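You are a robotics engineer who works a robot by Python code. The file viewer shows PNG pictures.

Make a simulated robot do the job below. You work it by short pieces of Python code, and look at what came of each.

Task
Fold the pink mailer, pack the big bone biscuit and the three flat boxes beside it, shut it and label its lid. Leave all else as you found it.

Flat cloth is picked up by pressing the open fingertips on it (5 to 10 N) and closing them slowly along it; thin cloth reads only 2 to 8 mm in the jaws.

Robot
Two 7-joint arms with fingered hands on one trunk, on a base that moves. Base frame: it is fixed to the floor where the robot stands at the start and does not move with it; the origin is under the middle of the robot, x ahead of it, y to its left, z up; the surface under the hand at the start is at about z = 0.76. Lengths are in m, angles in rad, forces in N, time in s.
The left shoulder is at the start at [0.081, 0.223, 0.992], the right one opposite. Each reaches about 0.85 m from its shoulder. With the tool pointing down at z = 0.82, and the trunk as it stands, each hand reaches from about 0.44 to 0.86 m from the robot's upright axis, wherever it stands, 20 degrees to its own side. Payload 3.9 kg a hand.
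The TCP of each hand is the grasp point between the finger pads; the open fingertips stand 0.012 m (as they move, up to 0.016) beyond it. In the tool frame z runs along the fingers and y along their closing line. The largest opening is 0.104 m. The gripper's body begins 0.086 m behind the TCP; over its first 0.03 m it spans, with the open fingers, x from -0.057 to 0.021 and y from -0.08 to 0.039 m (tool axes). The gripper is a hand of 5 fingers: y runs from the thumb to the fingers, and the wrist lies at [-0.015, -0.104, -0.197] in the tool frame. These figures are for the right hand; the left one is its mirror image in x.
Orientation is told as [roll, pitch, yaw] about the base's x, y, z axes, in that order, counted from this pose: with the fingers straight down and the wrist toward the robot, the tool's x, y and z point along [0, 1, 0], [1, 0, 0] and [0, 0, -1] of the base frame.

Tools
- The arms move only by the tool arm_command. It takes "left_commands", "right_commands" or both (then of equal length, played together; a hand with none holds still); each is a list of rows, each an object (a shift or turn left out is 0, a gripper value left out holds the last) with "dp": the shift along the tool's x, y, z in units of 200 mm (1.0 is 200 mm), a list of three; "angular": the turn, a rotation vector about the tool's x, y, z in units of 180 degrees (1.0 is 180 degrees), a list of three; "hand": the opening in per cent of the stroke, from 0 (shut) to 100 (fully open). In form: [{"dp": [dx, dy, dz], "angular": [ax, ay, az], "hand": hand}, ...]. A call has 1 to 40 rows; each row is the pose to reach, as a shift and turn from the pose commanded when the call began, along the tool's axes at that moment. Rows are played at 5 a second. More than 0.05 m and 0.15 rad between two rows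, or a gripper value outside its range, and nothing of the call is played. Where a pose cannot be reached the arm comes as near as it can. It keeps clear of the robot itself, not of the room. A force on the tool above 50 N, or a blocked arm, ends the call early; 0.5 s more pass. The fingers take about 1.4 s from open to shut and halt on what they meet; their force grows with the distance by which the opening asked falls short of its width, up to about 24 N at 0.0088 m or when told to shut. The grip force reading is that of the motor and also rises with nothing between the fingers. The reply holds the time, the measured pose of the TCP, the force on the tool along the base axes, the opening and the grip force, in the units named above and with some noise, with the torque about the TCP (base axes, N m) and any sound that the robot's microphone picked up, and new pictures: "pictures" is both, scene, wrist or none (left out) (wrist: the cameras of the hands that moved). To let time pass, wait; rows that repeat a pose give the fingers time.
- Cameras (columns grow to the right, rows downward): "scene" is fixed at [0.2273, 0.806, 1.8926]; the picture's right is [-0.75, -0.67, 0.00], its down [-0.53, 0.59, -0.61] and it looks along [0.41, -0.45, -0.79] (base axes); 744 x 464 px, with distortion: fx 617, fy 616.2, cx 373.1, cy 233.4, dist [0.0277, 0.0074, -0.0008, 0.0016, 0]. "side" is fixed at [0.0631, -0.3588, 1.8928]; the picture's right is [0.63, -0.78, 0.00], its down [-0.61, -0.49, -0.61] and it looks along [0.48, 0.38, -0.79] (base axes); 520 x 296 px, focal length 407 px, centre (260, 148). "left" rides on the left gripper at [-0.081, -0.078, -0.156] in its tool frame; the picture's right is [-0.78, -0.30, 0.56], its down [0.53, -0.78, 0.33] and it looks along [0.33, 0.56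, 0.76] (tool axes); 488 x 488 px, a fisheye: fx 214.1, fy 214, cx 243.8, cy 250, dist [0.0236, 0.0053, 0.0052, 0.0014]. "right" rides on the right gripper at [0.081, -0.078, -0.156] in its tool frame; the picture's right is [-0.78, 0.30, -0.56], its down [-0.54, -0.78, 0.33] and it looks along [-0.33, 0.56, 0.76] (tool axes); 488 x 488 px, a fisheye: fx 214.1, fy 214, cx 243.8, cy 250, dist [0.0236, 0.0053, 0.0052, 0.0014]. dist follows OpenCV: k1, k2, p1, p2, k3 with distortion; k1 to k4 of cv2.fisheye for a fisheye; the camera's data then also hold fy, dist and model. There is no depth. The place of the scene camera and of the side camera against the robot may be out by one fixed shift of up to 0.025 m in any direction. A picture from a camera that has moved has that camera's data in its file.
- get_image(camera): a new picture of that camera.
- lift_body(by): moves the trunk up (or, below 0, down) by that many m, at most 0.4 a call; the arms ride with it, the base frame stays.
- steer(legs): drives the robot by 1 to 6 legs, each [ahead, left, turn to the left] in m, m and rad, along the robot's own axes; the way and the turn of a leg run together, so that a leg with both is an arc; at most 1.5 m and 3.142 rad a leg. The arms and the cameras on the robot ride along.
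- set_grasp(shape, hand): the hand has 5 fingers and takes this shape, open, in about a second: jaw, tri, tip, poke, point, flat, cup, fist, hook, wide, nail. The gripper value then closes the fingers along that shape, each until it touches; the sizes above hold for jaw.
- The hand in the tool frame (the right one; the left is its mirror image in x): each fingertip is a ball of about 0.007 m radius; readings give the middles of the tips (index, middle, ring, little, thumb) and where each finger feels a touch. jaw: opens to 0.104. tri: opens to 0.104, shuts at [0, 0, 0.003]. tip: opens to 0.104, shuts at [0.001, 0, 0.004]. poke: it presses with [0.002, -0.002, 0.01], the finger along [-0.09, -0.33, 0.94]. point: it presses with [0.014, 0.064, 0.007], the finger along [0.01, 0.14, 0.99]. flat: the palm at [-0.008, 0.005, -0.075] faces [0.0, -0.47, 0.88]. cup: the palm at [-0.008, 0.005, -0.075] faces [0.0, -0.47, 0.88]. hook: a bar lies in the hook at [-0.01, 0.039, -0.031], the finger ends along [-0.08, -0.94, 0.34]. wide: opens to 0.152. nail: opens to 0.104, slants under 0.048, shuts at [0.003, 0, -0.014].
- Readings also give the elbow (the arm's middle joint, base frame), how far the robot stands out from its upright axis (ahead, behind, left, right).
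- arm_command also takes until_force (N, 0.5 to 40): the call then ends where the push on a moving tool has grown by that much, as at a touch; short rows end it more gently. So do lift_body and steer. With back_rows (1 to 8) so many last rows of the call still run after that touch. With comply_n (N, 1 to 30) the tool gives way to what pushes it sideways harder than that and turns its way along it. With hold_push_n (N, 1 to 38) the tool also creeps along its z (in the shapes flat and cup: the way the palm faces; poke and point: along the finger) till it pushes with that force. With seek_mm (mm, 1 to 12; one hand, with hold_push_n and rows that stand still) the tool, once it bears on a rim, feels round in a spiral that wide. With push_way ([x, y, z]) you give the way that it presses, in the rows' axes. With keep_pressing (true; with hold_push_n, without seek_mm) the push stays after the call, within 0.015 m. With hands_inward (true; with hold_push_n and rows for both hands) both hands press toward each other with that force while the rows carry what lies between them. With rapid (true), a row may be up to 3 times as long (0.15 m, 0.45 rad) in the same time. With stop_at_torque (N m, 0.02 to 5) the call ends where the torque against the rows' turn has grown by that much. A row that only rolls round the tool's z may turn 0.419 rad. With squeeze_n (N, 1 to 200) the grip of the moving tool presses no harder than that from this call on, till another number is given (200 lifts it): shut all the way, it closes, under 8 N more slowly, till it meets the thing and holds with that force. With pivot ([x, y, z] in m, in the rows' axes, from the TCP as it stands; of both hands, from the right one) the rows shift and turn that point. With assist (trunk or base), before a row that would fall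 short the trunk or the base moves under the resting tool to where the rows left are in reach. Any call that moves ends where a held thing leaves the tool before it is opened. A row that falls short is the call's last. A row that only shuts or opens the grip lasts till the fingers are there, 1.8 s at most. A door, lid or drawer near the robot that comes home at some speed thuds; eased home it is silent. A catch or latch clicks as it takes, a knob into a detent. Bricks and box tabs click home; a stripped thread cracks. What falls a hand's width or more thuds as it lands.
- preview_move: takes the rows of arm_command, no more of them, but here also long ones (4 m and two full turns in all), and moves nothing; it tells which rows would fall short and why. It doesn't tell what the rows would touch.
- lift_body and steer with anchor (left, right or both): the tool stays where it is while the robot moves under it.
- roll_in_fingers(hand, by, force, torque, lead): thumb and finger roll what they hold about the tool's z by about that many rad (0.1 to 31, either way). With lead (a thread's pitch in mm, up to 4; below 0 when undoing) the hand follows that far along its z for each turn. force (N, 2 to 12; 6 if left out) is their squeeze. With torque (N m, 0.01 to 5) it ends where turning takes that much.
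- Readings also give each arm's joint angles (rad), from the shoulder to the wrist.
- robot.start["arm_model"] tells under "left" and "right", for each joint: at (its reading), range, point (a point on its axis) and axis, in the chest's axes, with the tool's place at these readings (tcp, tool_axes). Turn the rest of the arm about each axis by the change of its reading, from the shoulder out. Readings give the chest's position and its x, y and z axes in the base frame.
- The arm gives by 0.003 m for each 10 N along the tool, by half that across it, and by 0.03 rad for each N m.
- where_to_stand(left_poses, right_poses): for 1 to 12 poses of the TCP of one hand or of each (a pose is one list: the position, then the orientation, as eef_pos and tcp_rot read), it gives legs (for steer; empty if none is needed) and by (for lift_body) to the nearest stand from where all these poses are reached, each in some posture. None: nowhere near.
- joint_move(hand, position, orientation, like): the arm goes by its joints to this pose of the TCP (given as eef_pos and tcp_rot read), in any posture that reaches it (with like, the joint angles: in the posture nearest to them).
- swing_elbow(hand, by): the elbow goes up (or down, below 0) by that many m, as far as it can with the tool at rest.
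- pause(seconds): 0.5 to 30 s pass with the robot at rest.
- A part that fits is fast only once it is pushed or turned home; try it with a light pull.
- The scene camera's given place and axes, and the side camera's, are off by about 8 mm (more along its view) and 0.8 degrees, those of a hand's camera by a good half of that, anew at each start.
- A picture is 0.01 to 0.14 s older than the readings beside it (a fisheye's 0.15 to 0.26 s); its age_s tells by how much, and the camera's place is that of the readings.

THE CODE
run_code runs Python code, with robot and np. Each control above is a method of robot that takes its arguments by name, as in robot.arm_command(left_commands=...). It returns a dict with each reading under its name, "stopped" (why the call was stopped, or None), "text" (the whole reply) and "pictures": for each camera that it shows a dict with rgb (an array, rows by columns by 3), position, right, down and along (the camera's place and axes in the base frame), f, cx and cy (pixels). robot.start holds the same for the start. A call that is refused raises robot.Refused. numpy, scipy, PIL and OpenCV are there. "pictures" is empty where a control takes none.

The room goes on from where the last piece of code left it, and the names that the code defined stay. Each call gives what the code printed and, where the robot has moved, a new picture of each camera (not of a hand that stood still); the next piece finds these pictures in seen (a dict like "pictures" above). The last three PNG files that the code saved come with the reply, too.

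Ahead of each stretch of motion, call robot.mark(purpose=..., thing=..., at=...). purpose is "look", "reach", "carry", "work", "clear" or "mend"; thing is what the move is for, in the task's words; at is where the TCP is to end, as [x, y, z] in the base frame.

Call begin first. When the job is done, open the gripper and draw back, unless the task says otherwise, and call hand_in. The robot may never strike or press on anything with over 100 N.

Request:
begin()

```text
The code runs in /workdir/runs/start0.
time: 0.0
left_eef_pos: [0.4804, 0.2588, 0.9421]
left_tcp_rot: [0.0, 0.002, 0.001]
left_contact_force: [0.1, 0.0, 0.2]
left_moment: [-0.04, 0.01, 0.0]
left_finger_gap: 0.1038
left_finger_force: 0.0
left_shape: jaw
left_fingertips: [[-0.0058, 0.0584, 0.0035], [0.0119, 0.0594, 0.0042], [0.028, 0.0601, 0.0002], [0.043, 0.0576, -0.0195], [-0.0005, -0.0589, 0.0025]]
left_joint angles: [1.422, 0.873, -0.478, 2.166, 1.133, -2.012, 0.841]
left_elbow: [0.2889, 0.4671, 0.9246]
right_eef_pos: [0.564, -0.1824, 0.9605]
right_tcp_rot: [0.0, 0.002, -0.001]
right_contact_force: [0.4, 0.0, 0.7]
right_moment: [0.01, -0.02, 0.01]
right_finger_gap: 0.1036
right_finger_force: 0.1
right_shape: jaw
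right_fingertips: [[0.0062, 0.0581, 0.0031], [-0.0114, 0.0598, 0.0043], [-0.0278, 0.0595, 0.0003], [-0.0423, 0.0567, -0.0192], [0.0, -0.0593, 0.0018]]
right_joint angles: [1.761, 0.695, -0.929, 1.843, -2.053, 1.826, -2.231]
right_elbow: [0.3426, -0.42, 0.9886]
trunk travel left (down, up): [-0.125, 0.266]
robot x, y, heading: [0.0002, -0.0002, 0.002]
stands out: [0.641, 0.439, 0.548, 0.499]
chest position: [0.045, 0.0008, 1.0013]
chest axes: [[0.9679, -0.0001, -0.2513], [0.0, 1.0, -0.0004], [0.2513, 0.0003, 0.9679]]
at 0 s; pictures: scene, right, left, side
```

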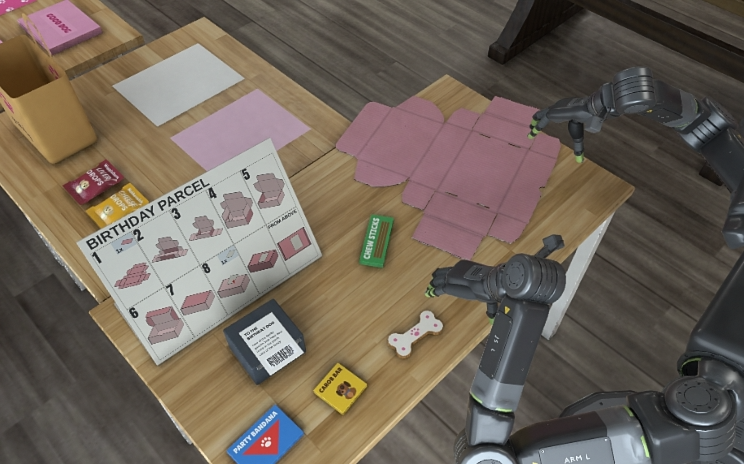

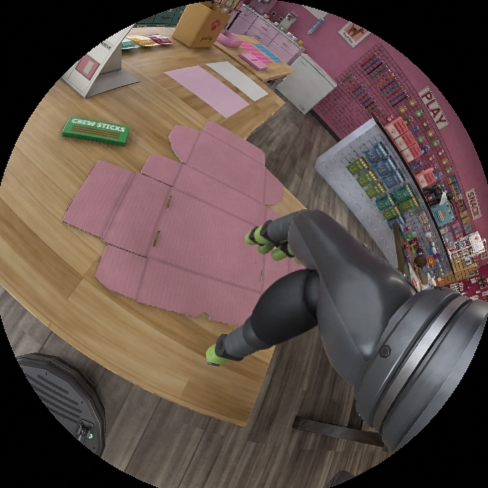

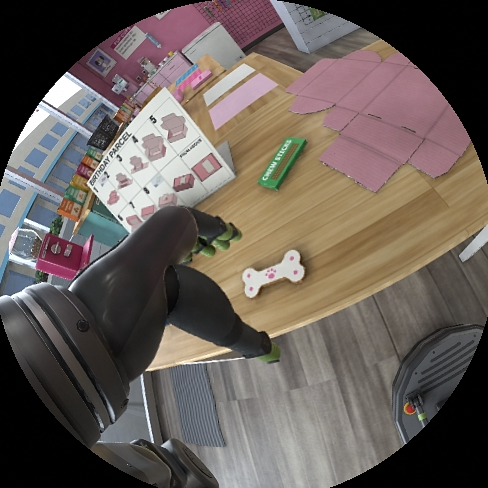

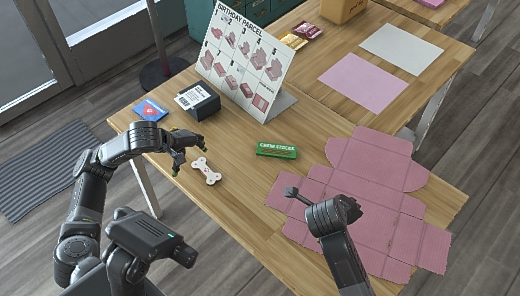

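```python
import numpy as np, cv2, json, os
from PIL import Image
print(os.getcwd(), os.listdir('.'))
print(robot.start.keys())
P0=robot.start['pictures']
for k,v in P0.items():
    print(k,{a:(b if a!='rgb' else b.shape) for a,b in v.items()})
print(robot.start['arm_model'])
def crop(img,x0,y0,x1,y1,s,name):
    im=Image.fromarray(img[y0:y1,x0:x1]).resize((int((x1-x0)*s),int((y1-y0)*s)),Image.LANCZOS); im.save(name)
crop(P0['scene']['rgb'],70,130,330,370,5,'a.png')
crop(P0['scene']['rgb'],320,70,620,280,4,'b.png')
crop(P0['scene']['rgb'],200,190,460,464,4,'c.png')
```

```text
/workdir/runs/start0 ['now.json', '.link', '.new', '.mark', '.shown', 'printed.txt', 'pics']
dict_keys(['stopped', 'text', 'time', 'left_eef_pos', 'left_tcp_rot', 'left_contact_force', 'left_moment', 'left_finger_gap', 'left_finger_force', 'left_shape', 'left_fingertips', 'left_joint angles', 'left_elbow', 'right_eef_pos', 'right_tcp_rot', 'right_contact_force', 'right_moment', 'right_finger_gap', 'right_finger_force', 'right_shape', 'right_fingertips', 'right_joint angles', 'right_elbow', 'trunk travel left (down, up)', 'robot x, y, heading', 'stands out', 'chest position', 'chest axes', 'pictures', 'arm_model'])
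scene {'position': array([0.2273, 0.806 , 1.8926]), 'right': array([-0.7462, -0.6658,  0.    ]), 'down': array([-0.528 ,  0.5917, -0.6092]), 'along': array([ 0.4056, -0.4545, -0.793 ]), 'f': 617.0, 'cx': 373.1, 'cy': 233.4, 'fy': 616.2, 'dist': array([ 0.0277,  0.0074, -0.0008,  0.0016,  0.    ]), 'model': 'radial', 'age_s': 0.041, 'rgb': (464, 744, 3)}
right {'position': array([ 0.4885, -0.1028,  1.1152]), 'right': array([ 0.2955, -0.7749,  0.5588]), 'down': array([-0.7776, -0.535 , -0.3306]), 'along': array([ 0.555 , -0.3368, -0.7606]), 'f': 214.1, 'cx': 243.8, 'cy': 250.0, 'fy': 214.0, 'dist': array([0.0236, 0.0053, 0.0052, 0.0014]), 'model': 'fisheye', 'age_s': 0.183, 'rgb': (488, 488, 3)}
left {'position': array([0.4022, 0.178 , 1.0995]), 'right': array([-0.2971, -0.7757, -0.5568]), 'down': array([-0.776 ,  0.5359, -0.3325]), 'along': array([ 0.5563,  0.3333, -0.7612]), 'f': 214.1, 'cx': 243.8, 'cy': 250.0, 'fy': 214.0, 'dist': array([0.0236, 0.0053, 0.0052, 0.0014]), 'model': 'fisheye', 'age_s': 0.229, 'rgb': (488, 488, 3)}
side {'position': array([ 0.0631, -0.3588,  1.8928]), 'right': array([ 0.6263, -0.7796,  0.    ]), 'down': array([-0.615 , -0.494 , -0.6146]), 'along': array([ 0.4791,  0.3849, -0.7889]), 'f': 406.6, 'cx': 260.0, 'cy': 148.0, 'age_s': 0.037, 'rgb': (296, 520, 3)}
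{'left': {'at': [1.42279, 0.87214, -0.47752, 2.16526, 1.13307, -2.01271, 0.8409], 'range': [[-1.15192, 2.96706], [-0.40143, 2.56563], [-2.56563, 2.56563], [0.03491, 2.51327], [-2.86234, 2.86234], [-2.00713, 2.00713], [-3.00197, 3.00197]], 'point': [[0.0373, 0.1532, 0.0002], [0.0373, 0.2227, 0.0002], [0.0998, 0.298, -0.0089], [0.2552, 0.4677, -0.0137], [0.2749, 0.4118, 0.0655], [0.2829, 0.2732, 0.2172], [0.326, 0.2733, 0.183]], 'axis': [[0.0001, -1.0, -0.0003], [0.1449, -0.0003, 0.9895], [-0.6363, -0.7659, 0.0929], [0.6064, -0.5709, -0.5535], [-0.0388, 0.674, -0.7377], [-0.4623, -0.6667, -0.5847], [-0.7842, -0.0004, 0.6205]], 'slides': [False, False, False, False, False, False, False], 'tcp': [0.4338, 0.2583, 0.0527], 'tool_axes': [[-0.0002, 1.0, 0.0004], [0.9675, 0.0001, 0.2529], [0.2529, 0.0004, -0.9675]]}, 'right': {'at': [1.76191, 0.69534, -0.92904, 1.84377, -2.05198, 1.82474, -2.23036], 'range': [[-1.15192, 2.96706], [-0.40143, 2.56563], [-2.56563, 2.56563], [0.03491, 2.51327], [-2.86234, 2.86234], [-2.00713, 2.00713], [-3.00197, 3.00197]], 'point': [[0.0373, -0.1539, 0.0001], [0.0373, -0.2234, 0.0001], [0.1113, -0.2864, 0.0146], [0.2919, -0.421, 0.0621], [0.325, -0.356, 0.1288], [0.3602, -0.1987, 0.2565], [0.4033, -0.1987, 0.2224]], 'axis': [[0.0001, -1.0, -0.0003], [0.1925, 0.0004, -0.9813], [0.7535, -0.6407, 0.1476], [-0.5305, -0.4599, 0.7121], [0.1709, 0.7648, 0.6212], [-0.4905, 0.6129, -0.6195], [0.7841, 0.0003, -0.6206]], 'slides': [False, False, False, False, False, False, False], 'tcp': [0.5111, -0.1837, 0.0921], 'tool_axes': [[-0.0001, 1.0, 0.0003], [0.9675, 0.0, 0.2528], [0.2528, 0.0003, -0.9675]]}}
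at 0 s; pictures: a.png, b.png, c.png
```

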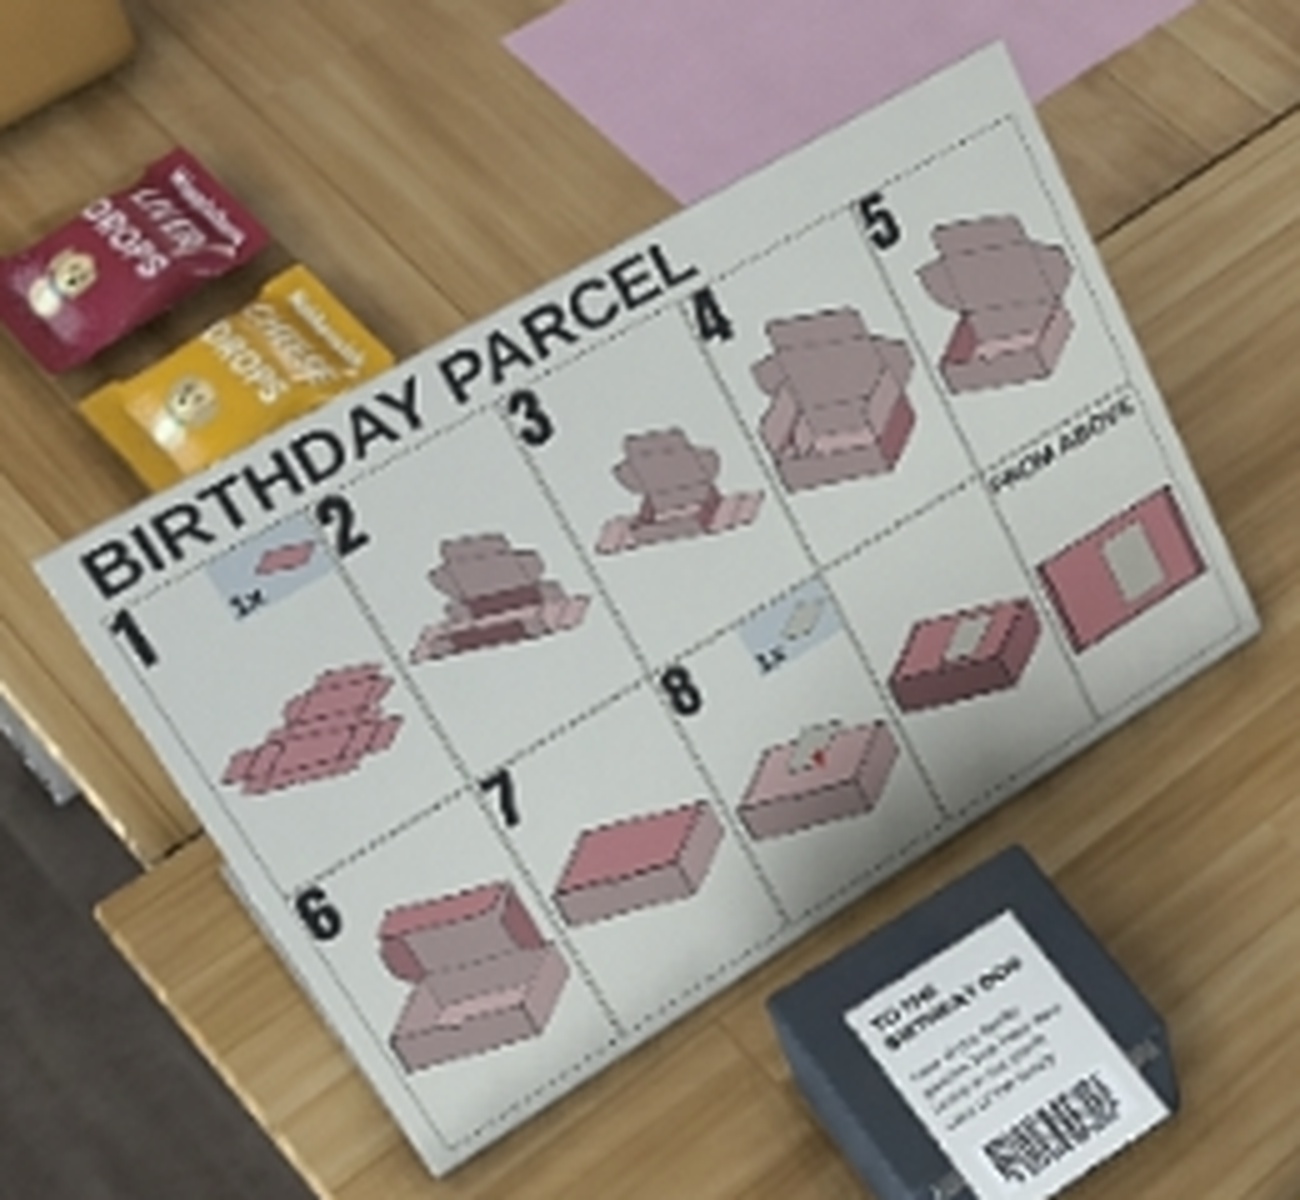

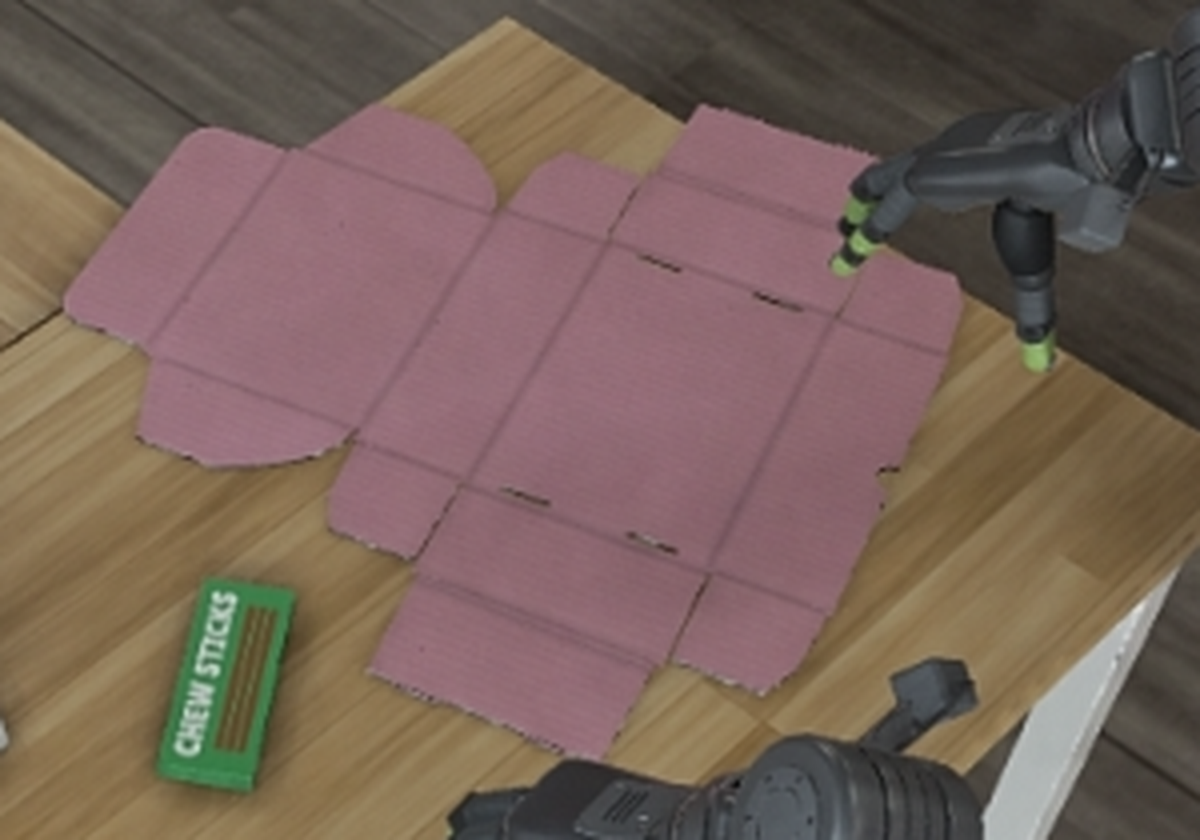

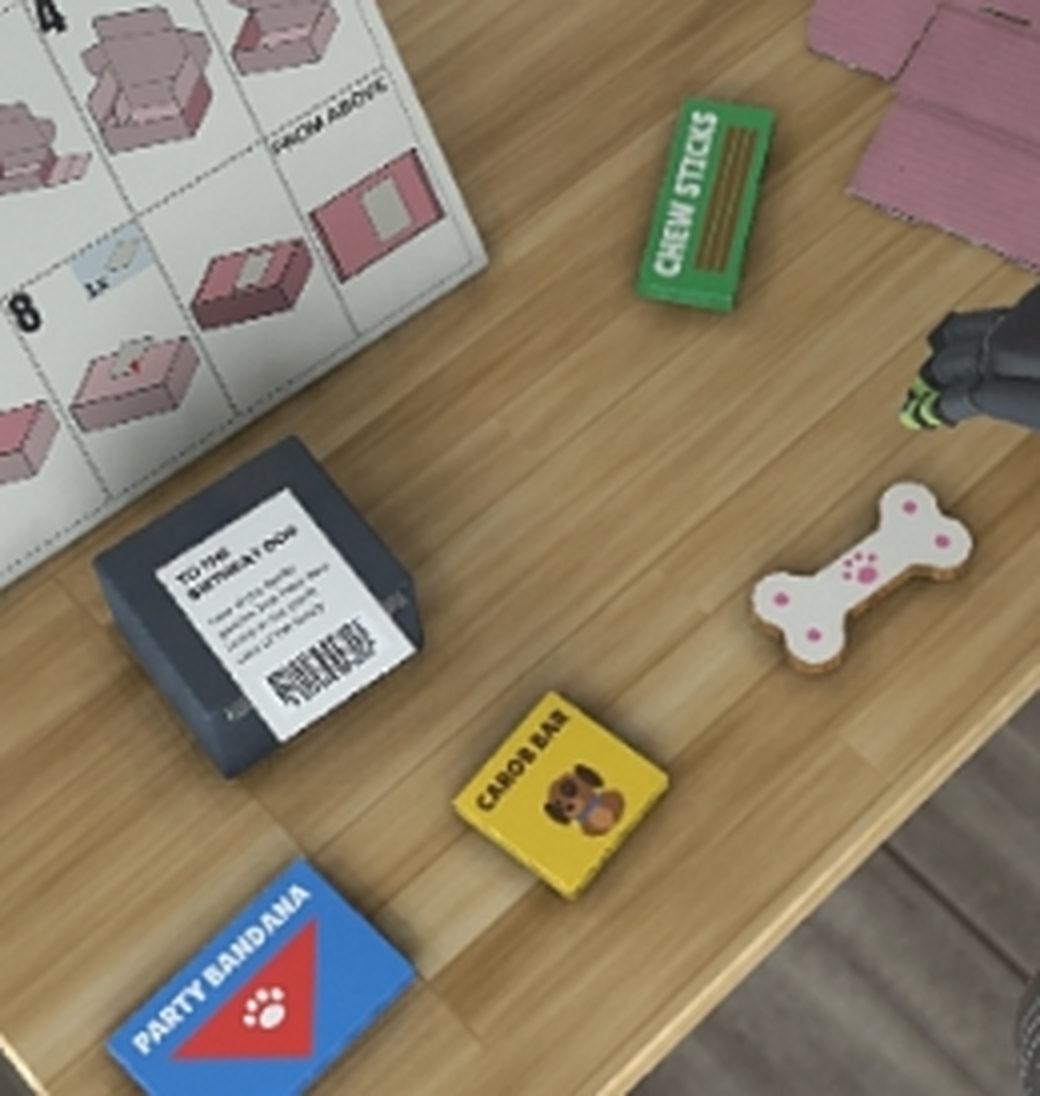

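```python
def proj(cam,P):
    P=np.asarray(P,float); sh=P.shape[:-1]; P=P.reshape(-1,3)
    d=P-np.asarray(cam['position'])
    x=d@np.asarray(cam['right']); y=d@np.asarray(cam['down']); z=d@np.asarray(cam['along'])
    fx=cam['f']; fy=cam.get('fy',fx)
    m=cam.get('model')
    if m=='fisheye':
        r=np.hypot(x,y); th=np.arctan2(r,z); k=cam['dist']
        td=th*(1+k[0]*th**2+k[1]*th**4+k[2]*th**6+k[3]*th**8)
        s=td/np.maximum(r,1e-9); u=x*s; v=y*s
    else:
        u=x/z; v=y/z
        if m=='radial':
            k1,k2,p1,p2,k3=cam['dist']; r2=u*u+v*v; c=1+k1*r2+k2*r2**2+k3*r2**3
            u,v=u*c+2*p1*u*v+p2*(r2+2*u*u), v*c+p1*(r2+2*v*v)+2*p2*u*v
    return np.stack([fx*u+cam['cx'],fy*v+cam['cy']],-1).reshape(sh+(2,))
def ray(cam,uv):
    fx=cam['f']; fy=cam.get('fy',fx); u=(uv[0]-cam['cx'])/fx; v=(uv[1]-cam['cy'])/fy
    m=cam.get('model')
    if m=='fisheye':
        td=np.hypot(u,v); k=cam['dist']; th=td
        for _ in range(30): th=td/(1+k[0]*th**2+k[1]*th**4+k[2]*th**6+k[3]*th**8)
        d=np.array([np.sin(th)*u/td,np.sin(th)*v/td,np.cos(th)])
    else:
        if m=='radial':
            k1,k2,p1,p2,k3=cam['dist']; a,b=u,v
            for _ in range(20):
                r2=a*a+b*b; c=1+k1*r2+k2*r2**2+k3*r2**3
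                a,b=(u-2*p1*a*b-p2*(r2+2*a*a))/c,(v-p1*(r2+2*b*b)-2*p2*a*b)/c
            u,v=a,b
        d=np.array([u,v,1.])
    D=d[0]*np.asarray(cam['right'])+d[1]*np.asarray(cam['down'])+d[2]*np.asarray(cam['along'])
    return D/np.linalg.norm(D)
def onz(cam,uv,z):
    D=ray(cam,uv); p=np.asarray(cam['position']); return p+D*(z-p[2])/D[2]
def tri(obs):
    A=np.zeros((3,3)); b=np.zeros(3)
    for c,uv in obs:
        D=ray(c,uv); M=np.eye(3)-np.outer(D,D); A+=M; b+=M@np.asarray(c['position'])
    p=np.linalg.solve(A,b)
    return p,[np.round(proj(c,p)-np.array(uv),1) for c,uv in obs]
def warp(cam,pts):
    uv=proj(cam,pts).astype(np.float32)
    return cv2.remap(cam['rgb'],uv[...,0],uv[...,1],cv2.INTER_CUBIC)
def ortho(cam,x0,x1,y0,y1,z,res=0.0005,grid=0.05,name=None):
    xs=np.arange(x1,x0,-res); ys=np.arange(y1,y0,-res)
    X,Y=np.meshgrid(xs,ys,indexing='ij')
    im=np.ascontiguousarray(warp(cam,np.stack([X,Y,np.full_like(X,z)],-1)))
    if grid:
        for x in np.arange(np.ceil(x0/grid)*grid,x1,grid):
            r=int(round((x1-x)/res)); cv2.line(im,(0,r),(12,r),(255,255,0),1); cv2.putText(im,'%.2f'%x,(14,r+4),0,0.4,(255,255,0),1)
            for y in np.arange(np.ceil(y0/grid)*grid,y1,grid):
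                c=int(round((y1-y)/res)); cv2.drawMarker(im,(c,r),(0,255,255),cv2.MARKER_CROSS,5,1)
        for y in np.arange(np.ceil(y0/grid)*grid,y1,grid):
            c=int(round((y1-y)/res)); cv2.line(im,(c,0),(c,12),(255,255,0),1); cv2.putText(im,'%.2f'%y,(c-18,26),0,0.4,(255,255,0),1)
    if name: Image.fromarray(im).save(name)
    return im
def avg(camname,n=8):
    ims=[robot.get_image(camera=camname)['pictures'][camname] for _ in range(n)]
    c=dict(ims[-1]); c['rgb']=np.mean([i['rgb'].astype(float) for i in ims],0).round().astype(np.uint8); return c
C0={k:avg(k,8) for k in ['scene','side','left','right']}
ortho(C0['scene'],0.38,1.05,-0.5,0.15,0.762,name='a.png')
ortho(C0['right'],0.38,1.05,-0.5,0.15,0.762,name='b.png')
ortho(C0['side'],0.38,1.05,-0.5,0.15,0.762,name='c.png')
```

```text
at 0 s; pictures: a.png, b.png, c.png
```

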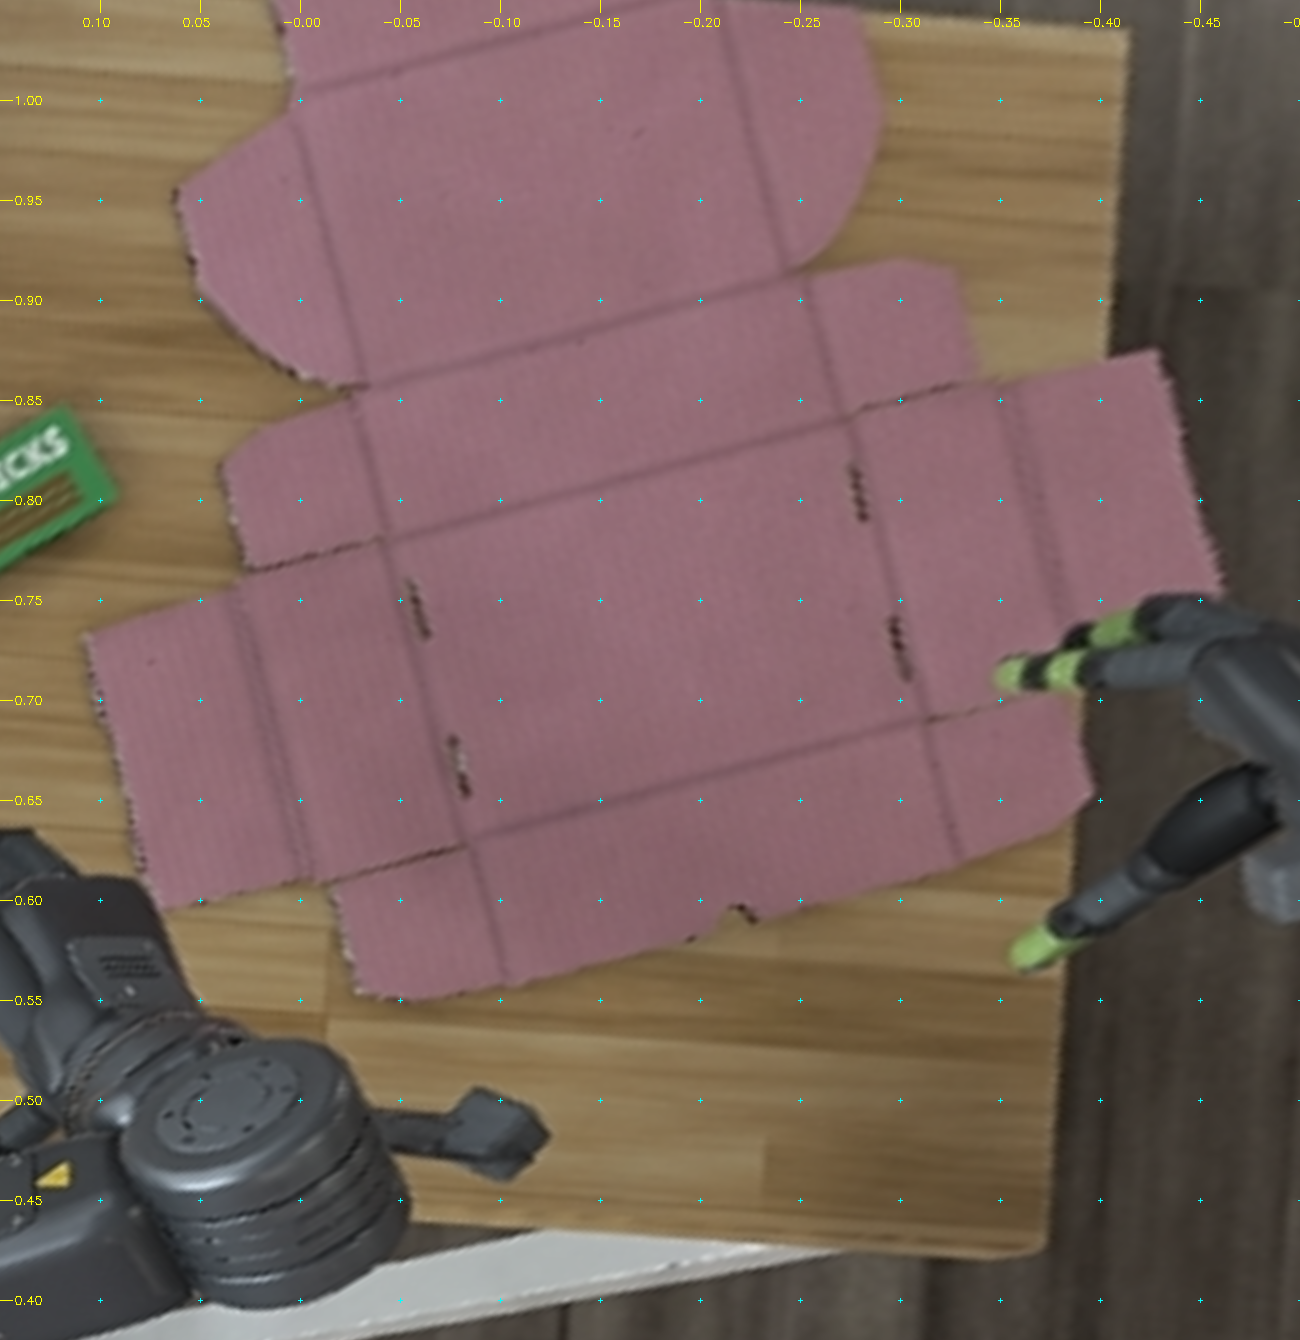

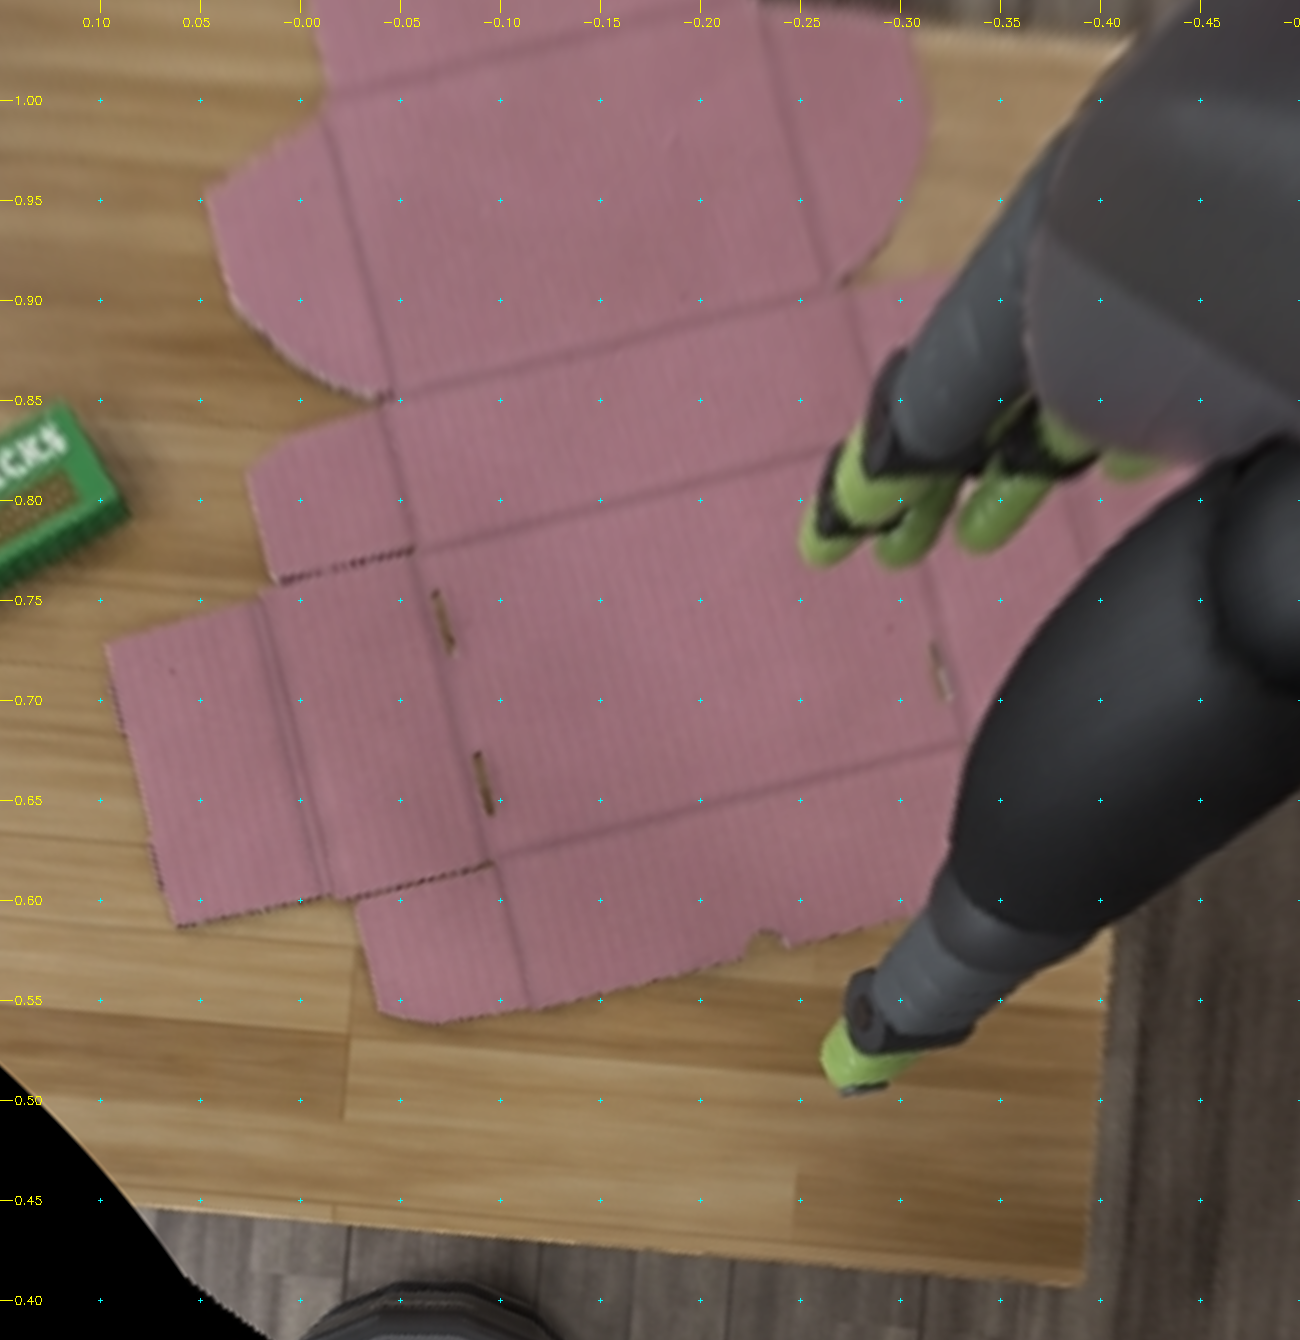

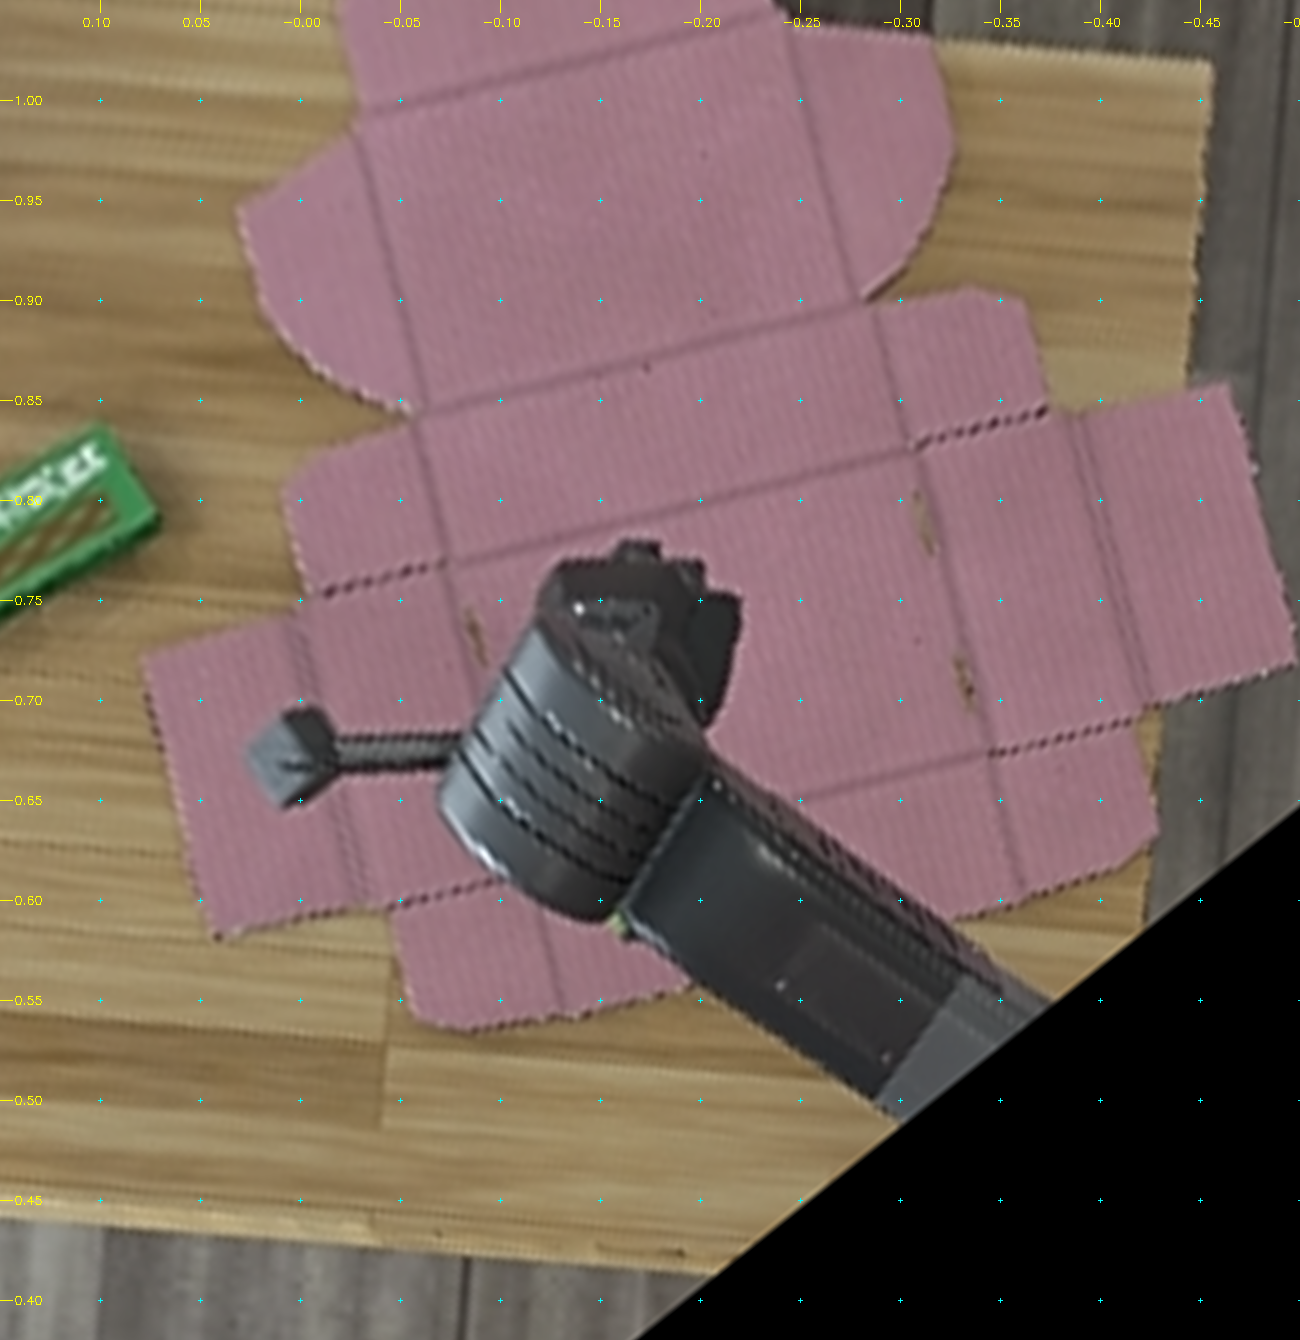

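```python
S=avg('scene',24)
src=np.float32([[70+35/5,130+567/5],[70+1001/5,130+40/5],[70+1260/5,130+630/5],[70+438/5,130+1178/5]])-0.5
dst=np.float32([[0,0],[2100,0],[2100,1400],[0,1400]])
H=cv2.getPerspectiveTransform(src,dst)
w=cv2.warpPerspective(S['rgb'],H,(2100,1400),flags=cv2.INTER_LANCZOS4)
w2=cv2.addWeighted(w,1.8,cv2.GaussianBlur(w,(0,0),8),-0.8,0)
Image.fromarray(w2).resize((1575,1050),Image.LANCZOS).save('a.png')
L=avg('left',16)
crop(L['rgb'],80,80,250,240,7,'b.png')
Sd=avg('side',16)
crop(Sd['rgb'],120,0,310,190,6,'c.png')
```

```text
at 0 s; pictures: a.png, b.png, c.png
```

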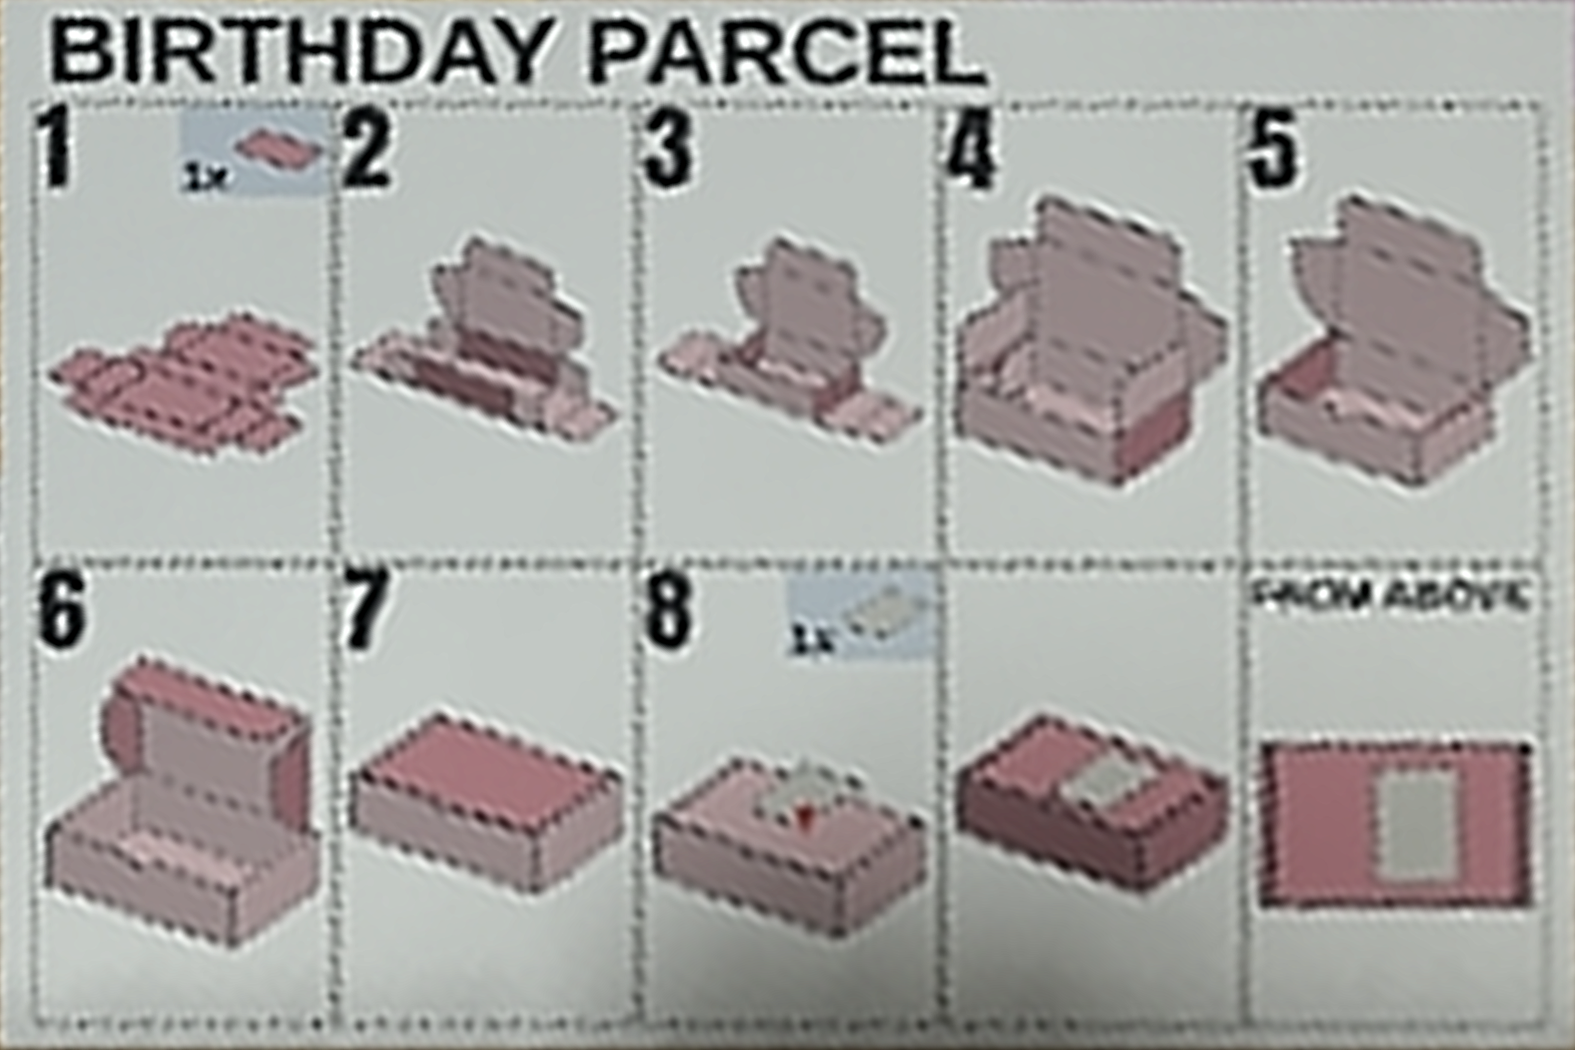

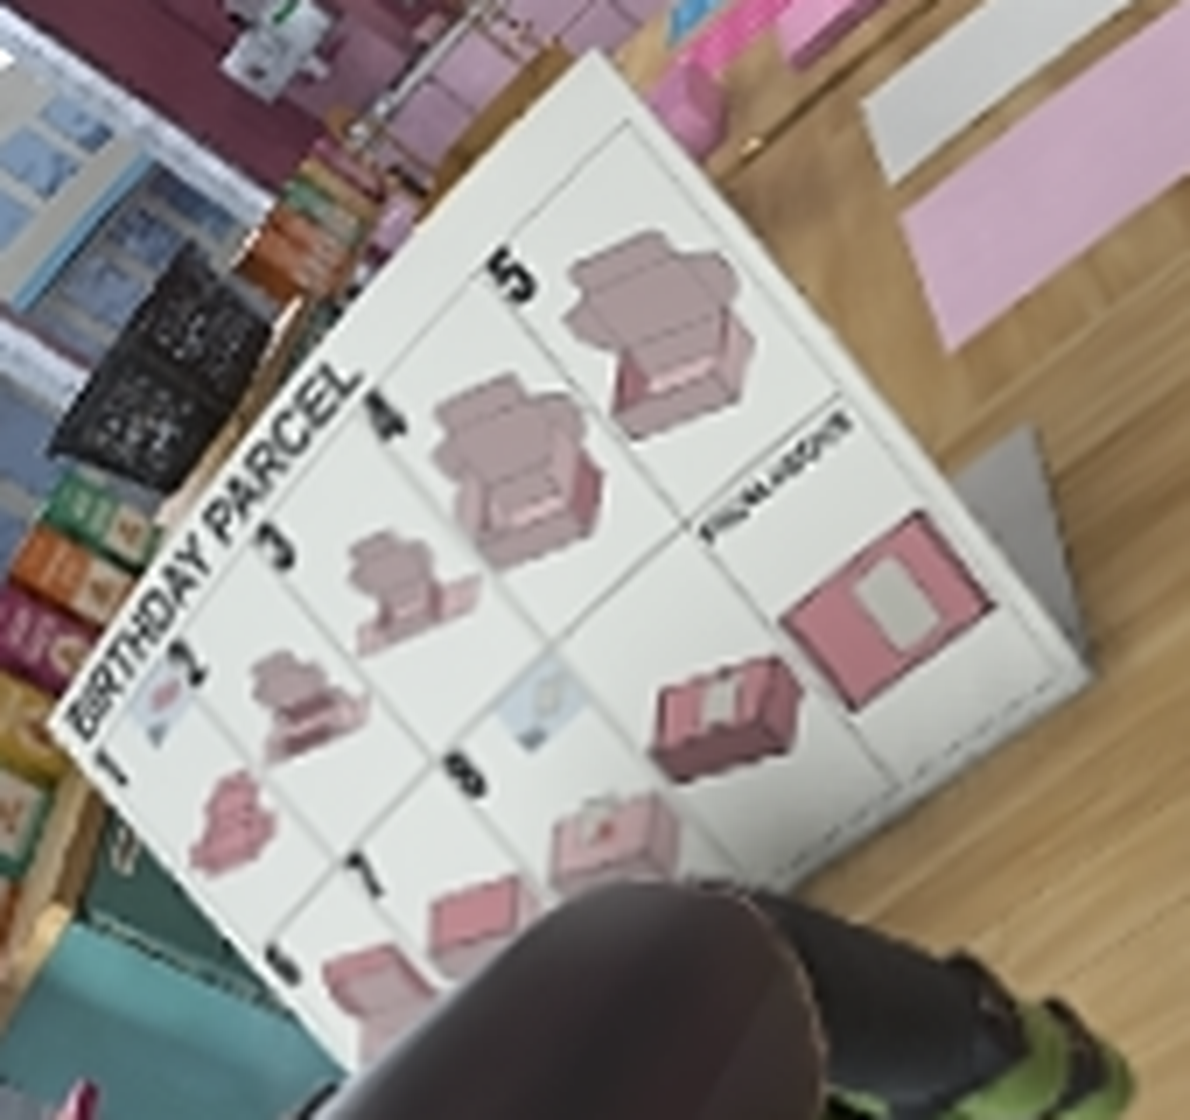

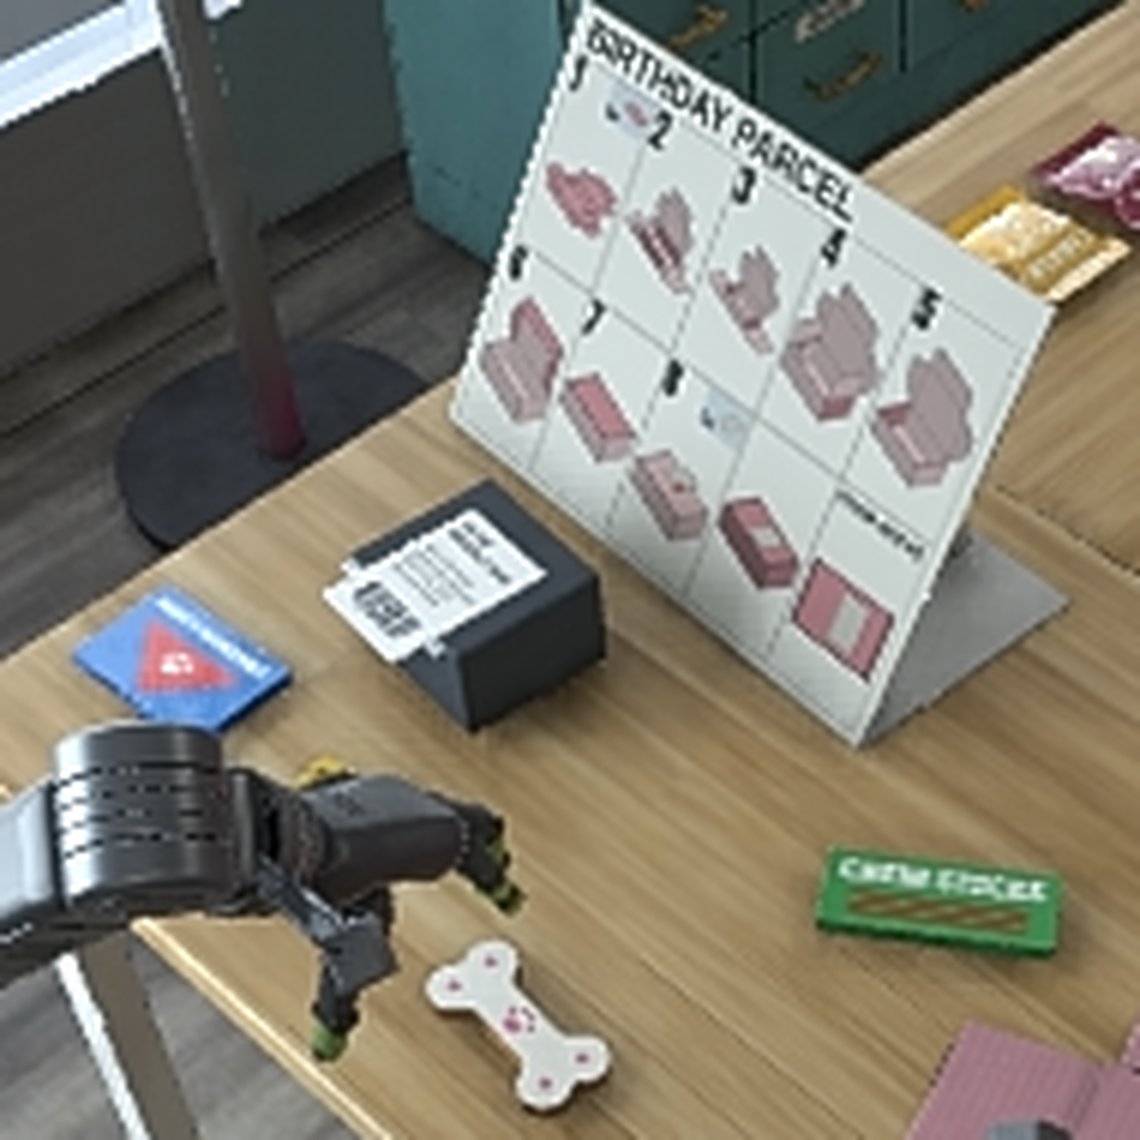

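```python
C0['scene']=S; C0['left']=L; C0['side']=Sd; C0['right']=avg('right',16)
ortho(C0['scene'],0.38,1.1,-0.1,0.85,0.762,res=0.0007,name='a.png')
ortho(C0['left'],0.38,1.1,-0.45,0.5,0.762,res=0.0007,name='b.png')
ortho(C0['side'],0.38,1.1,-0.1,0.85,0.762,res=0.0007,name='c.png')
```

```text
at 0 s; pictures: a.png, b.png, c.png
```

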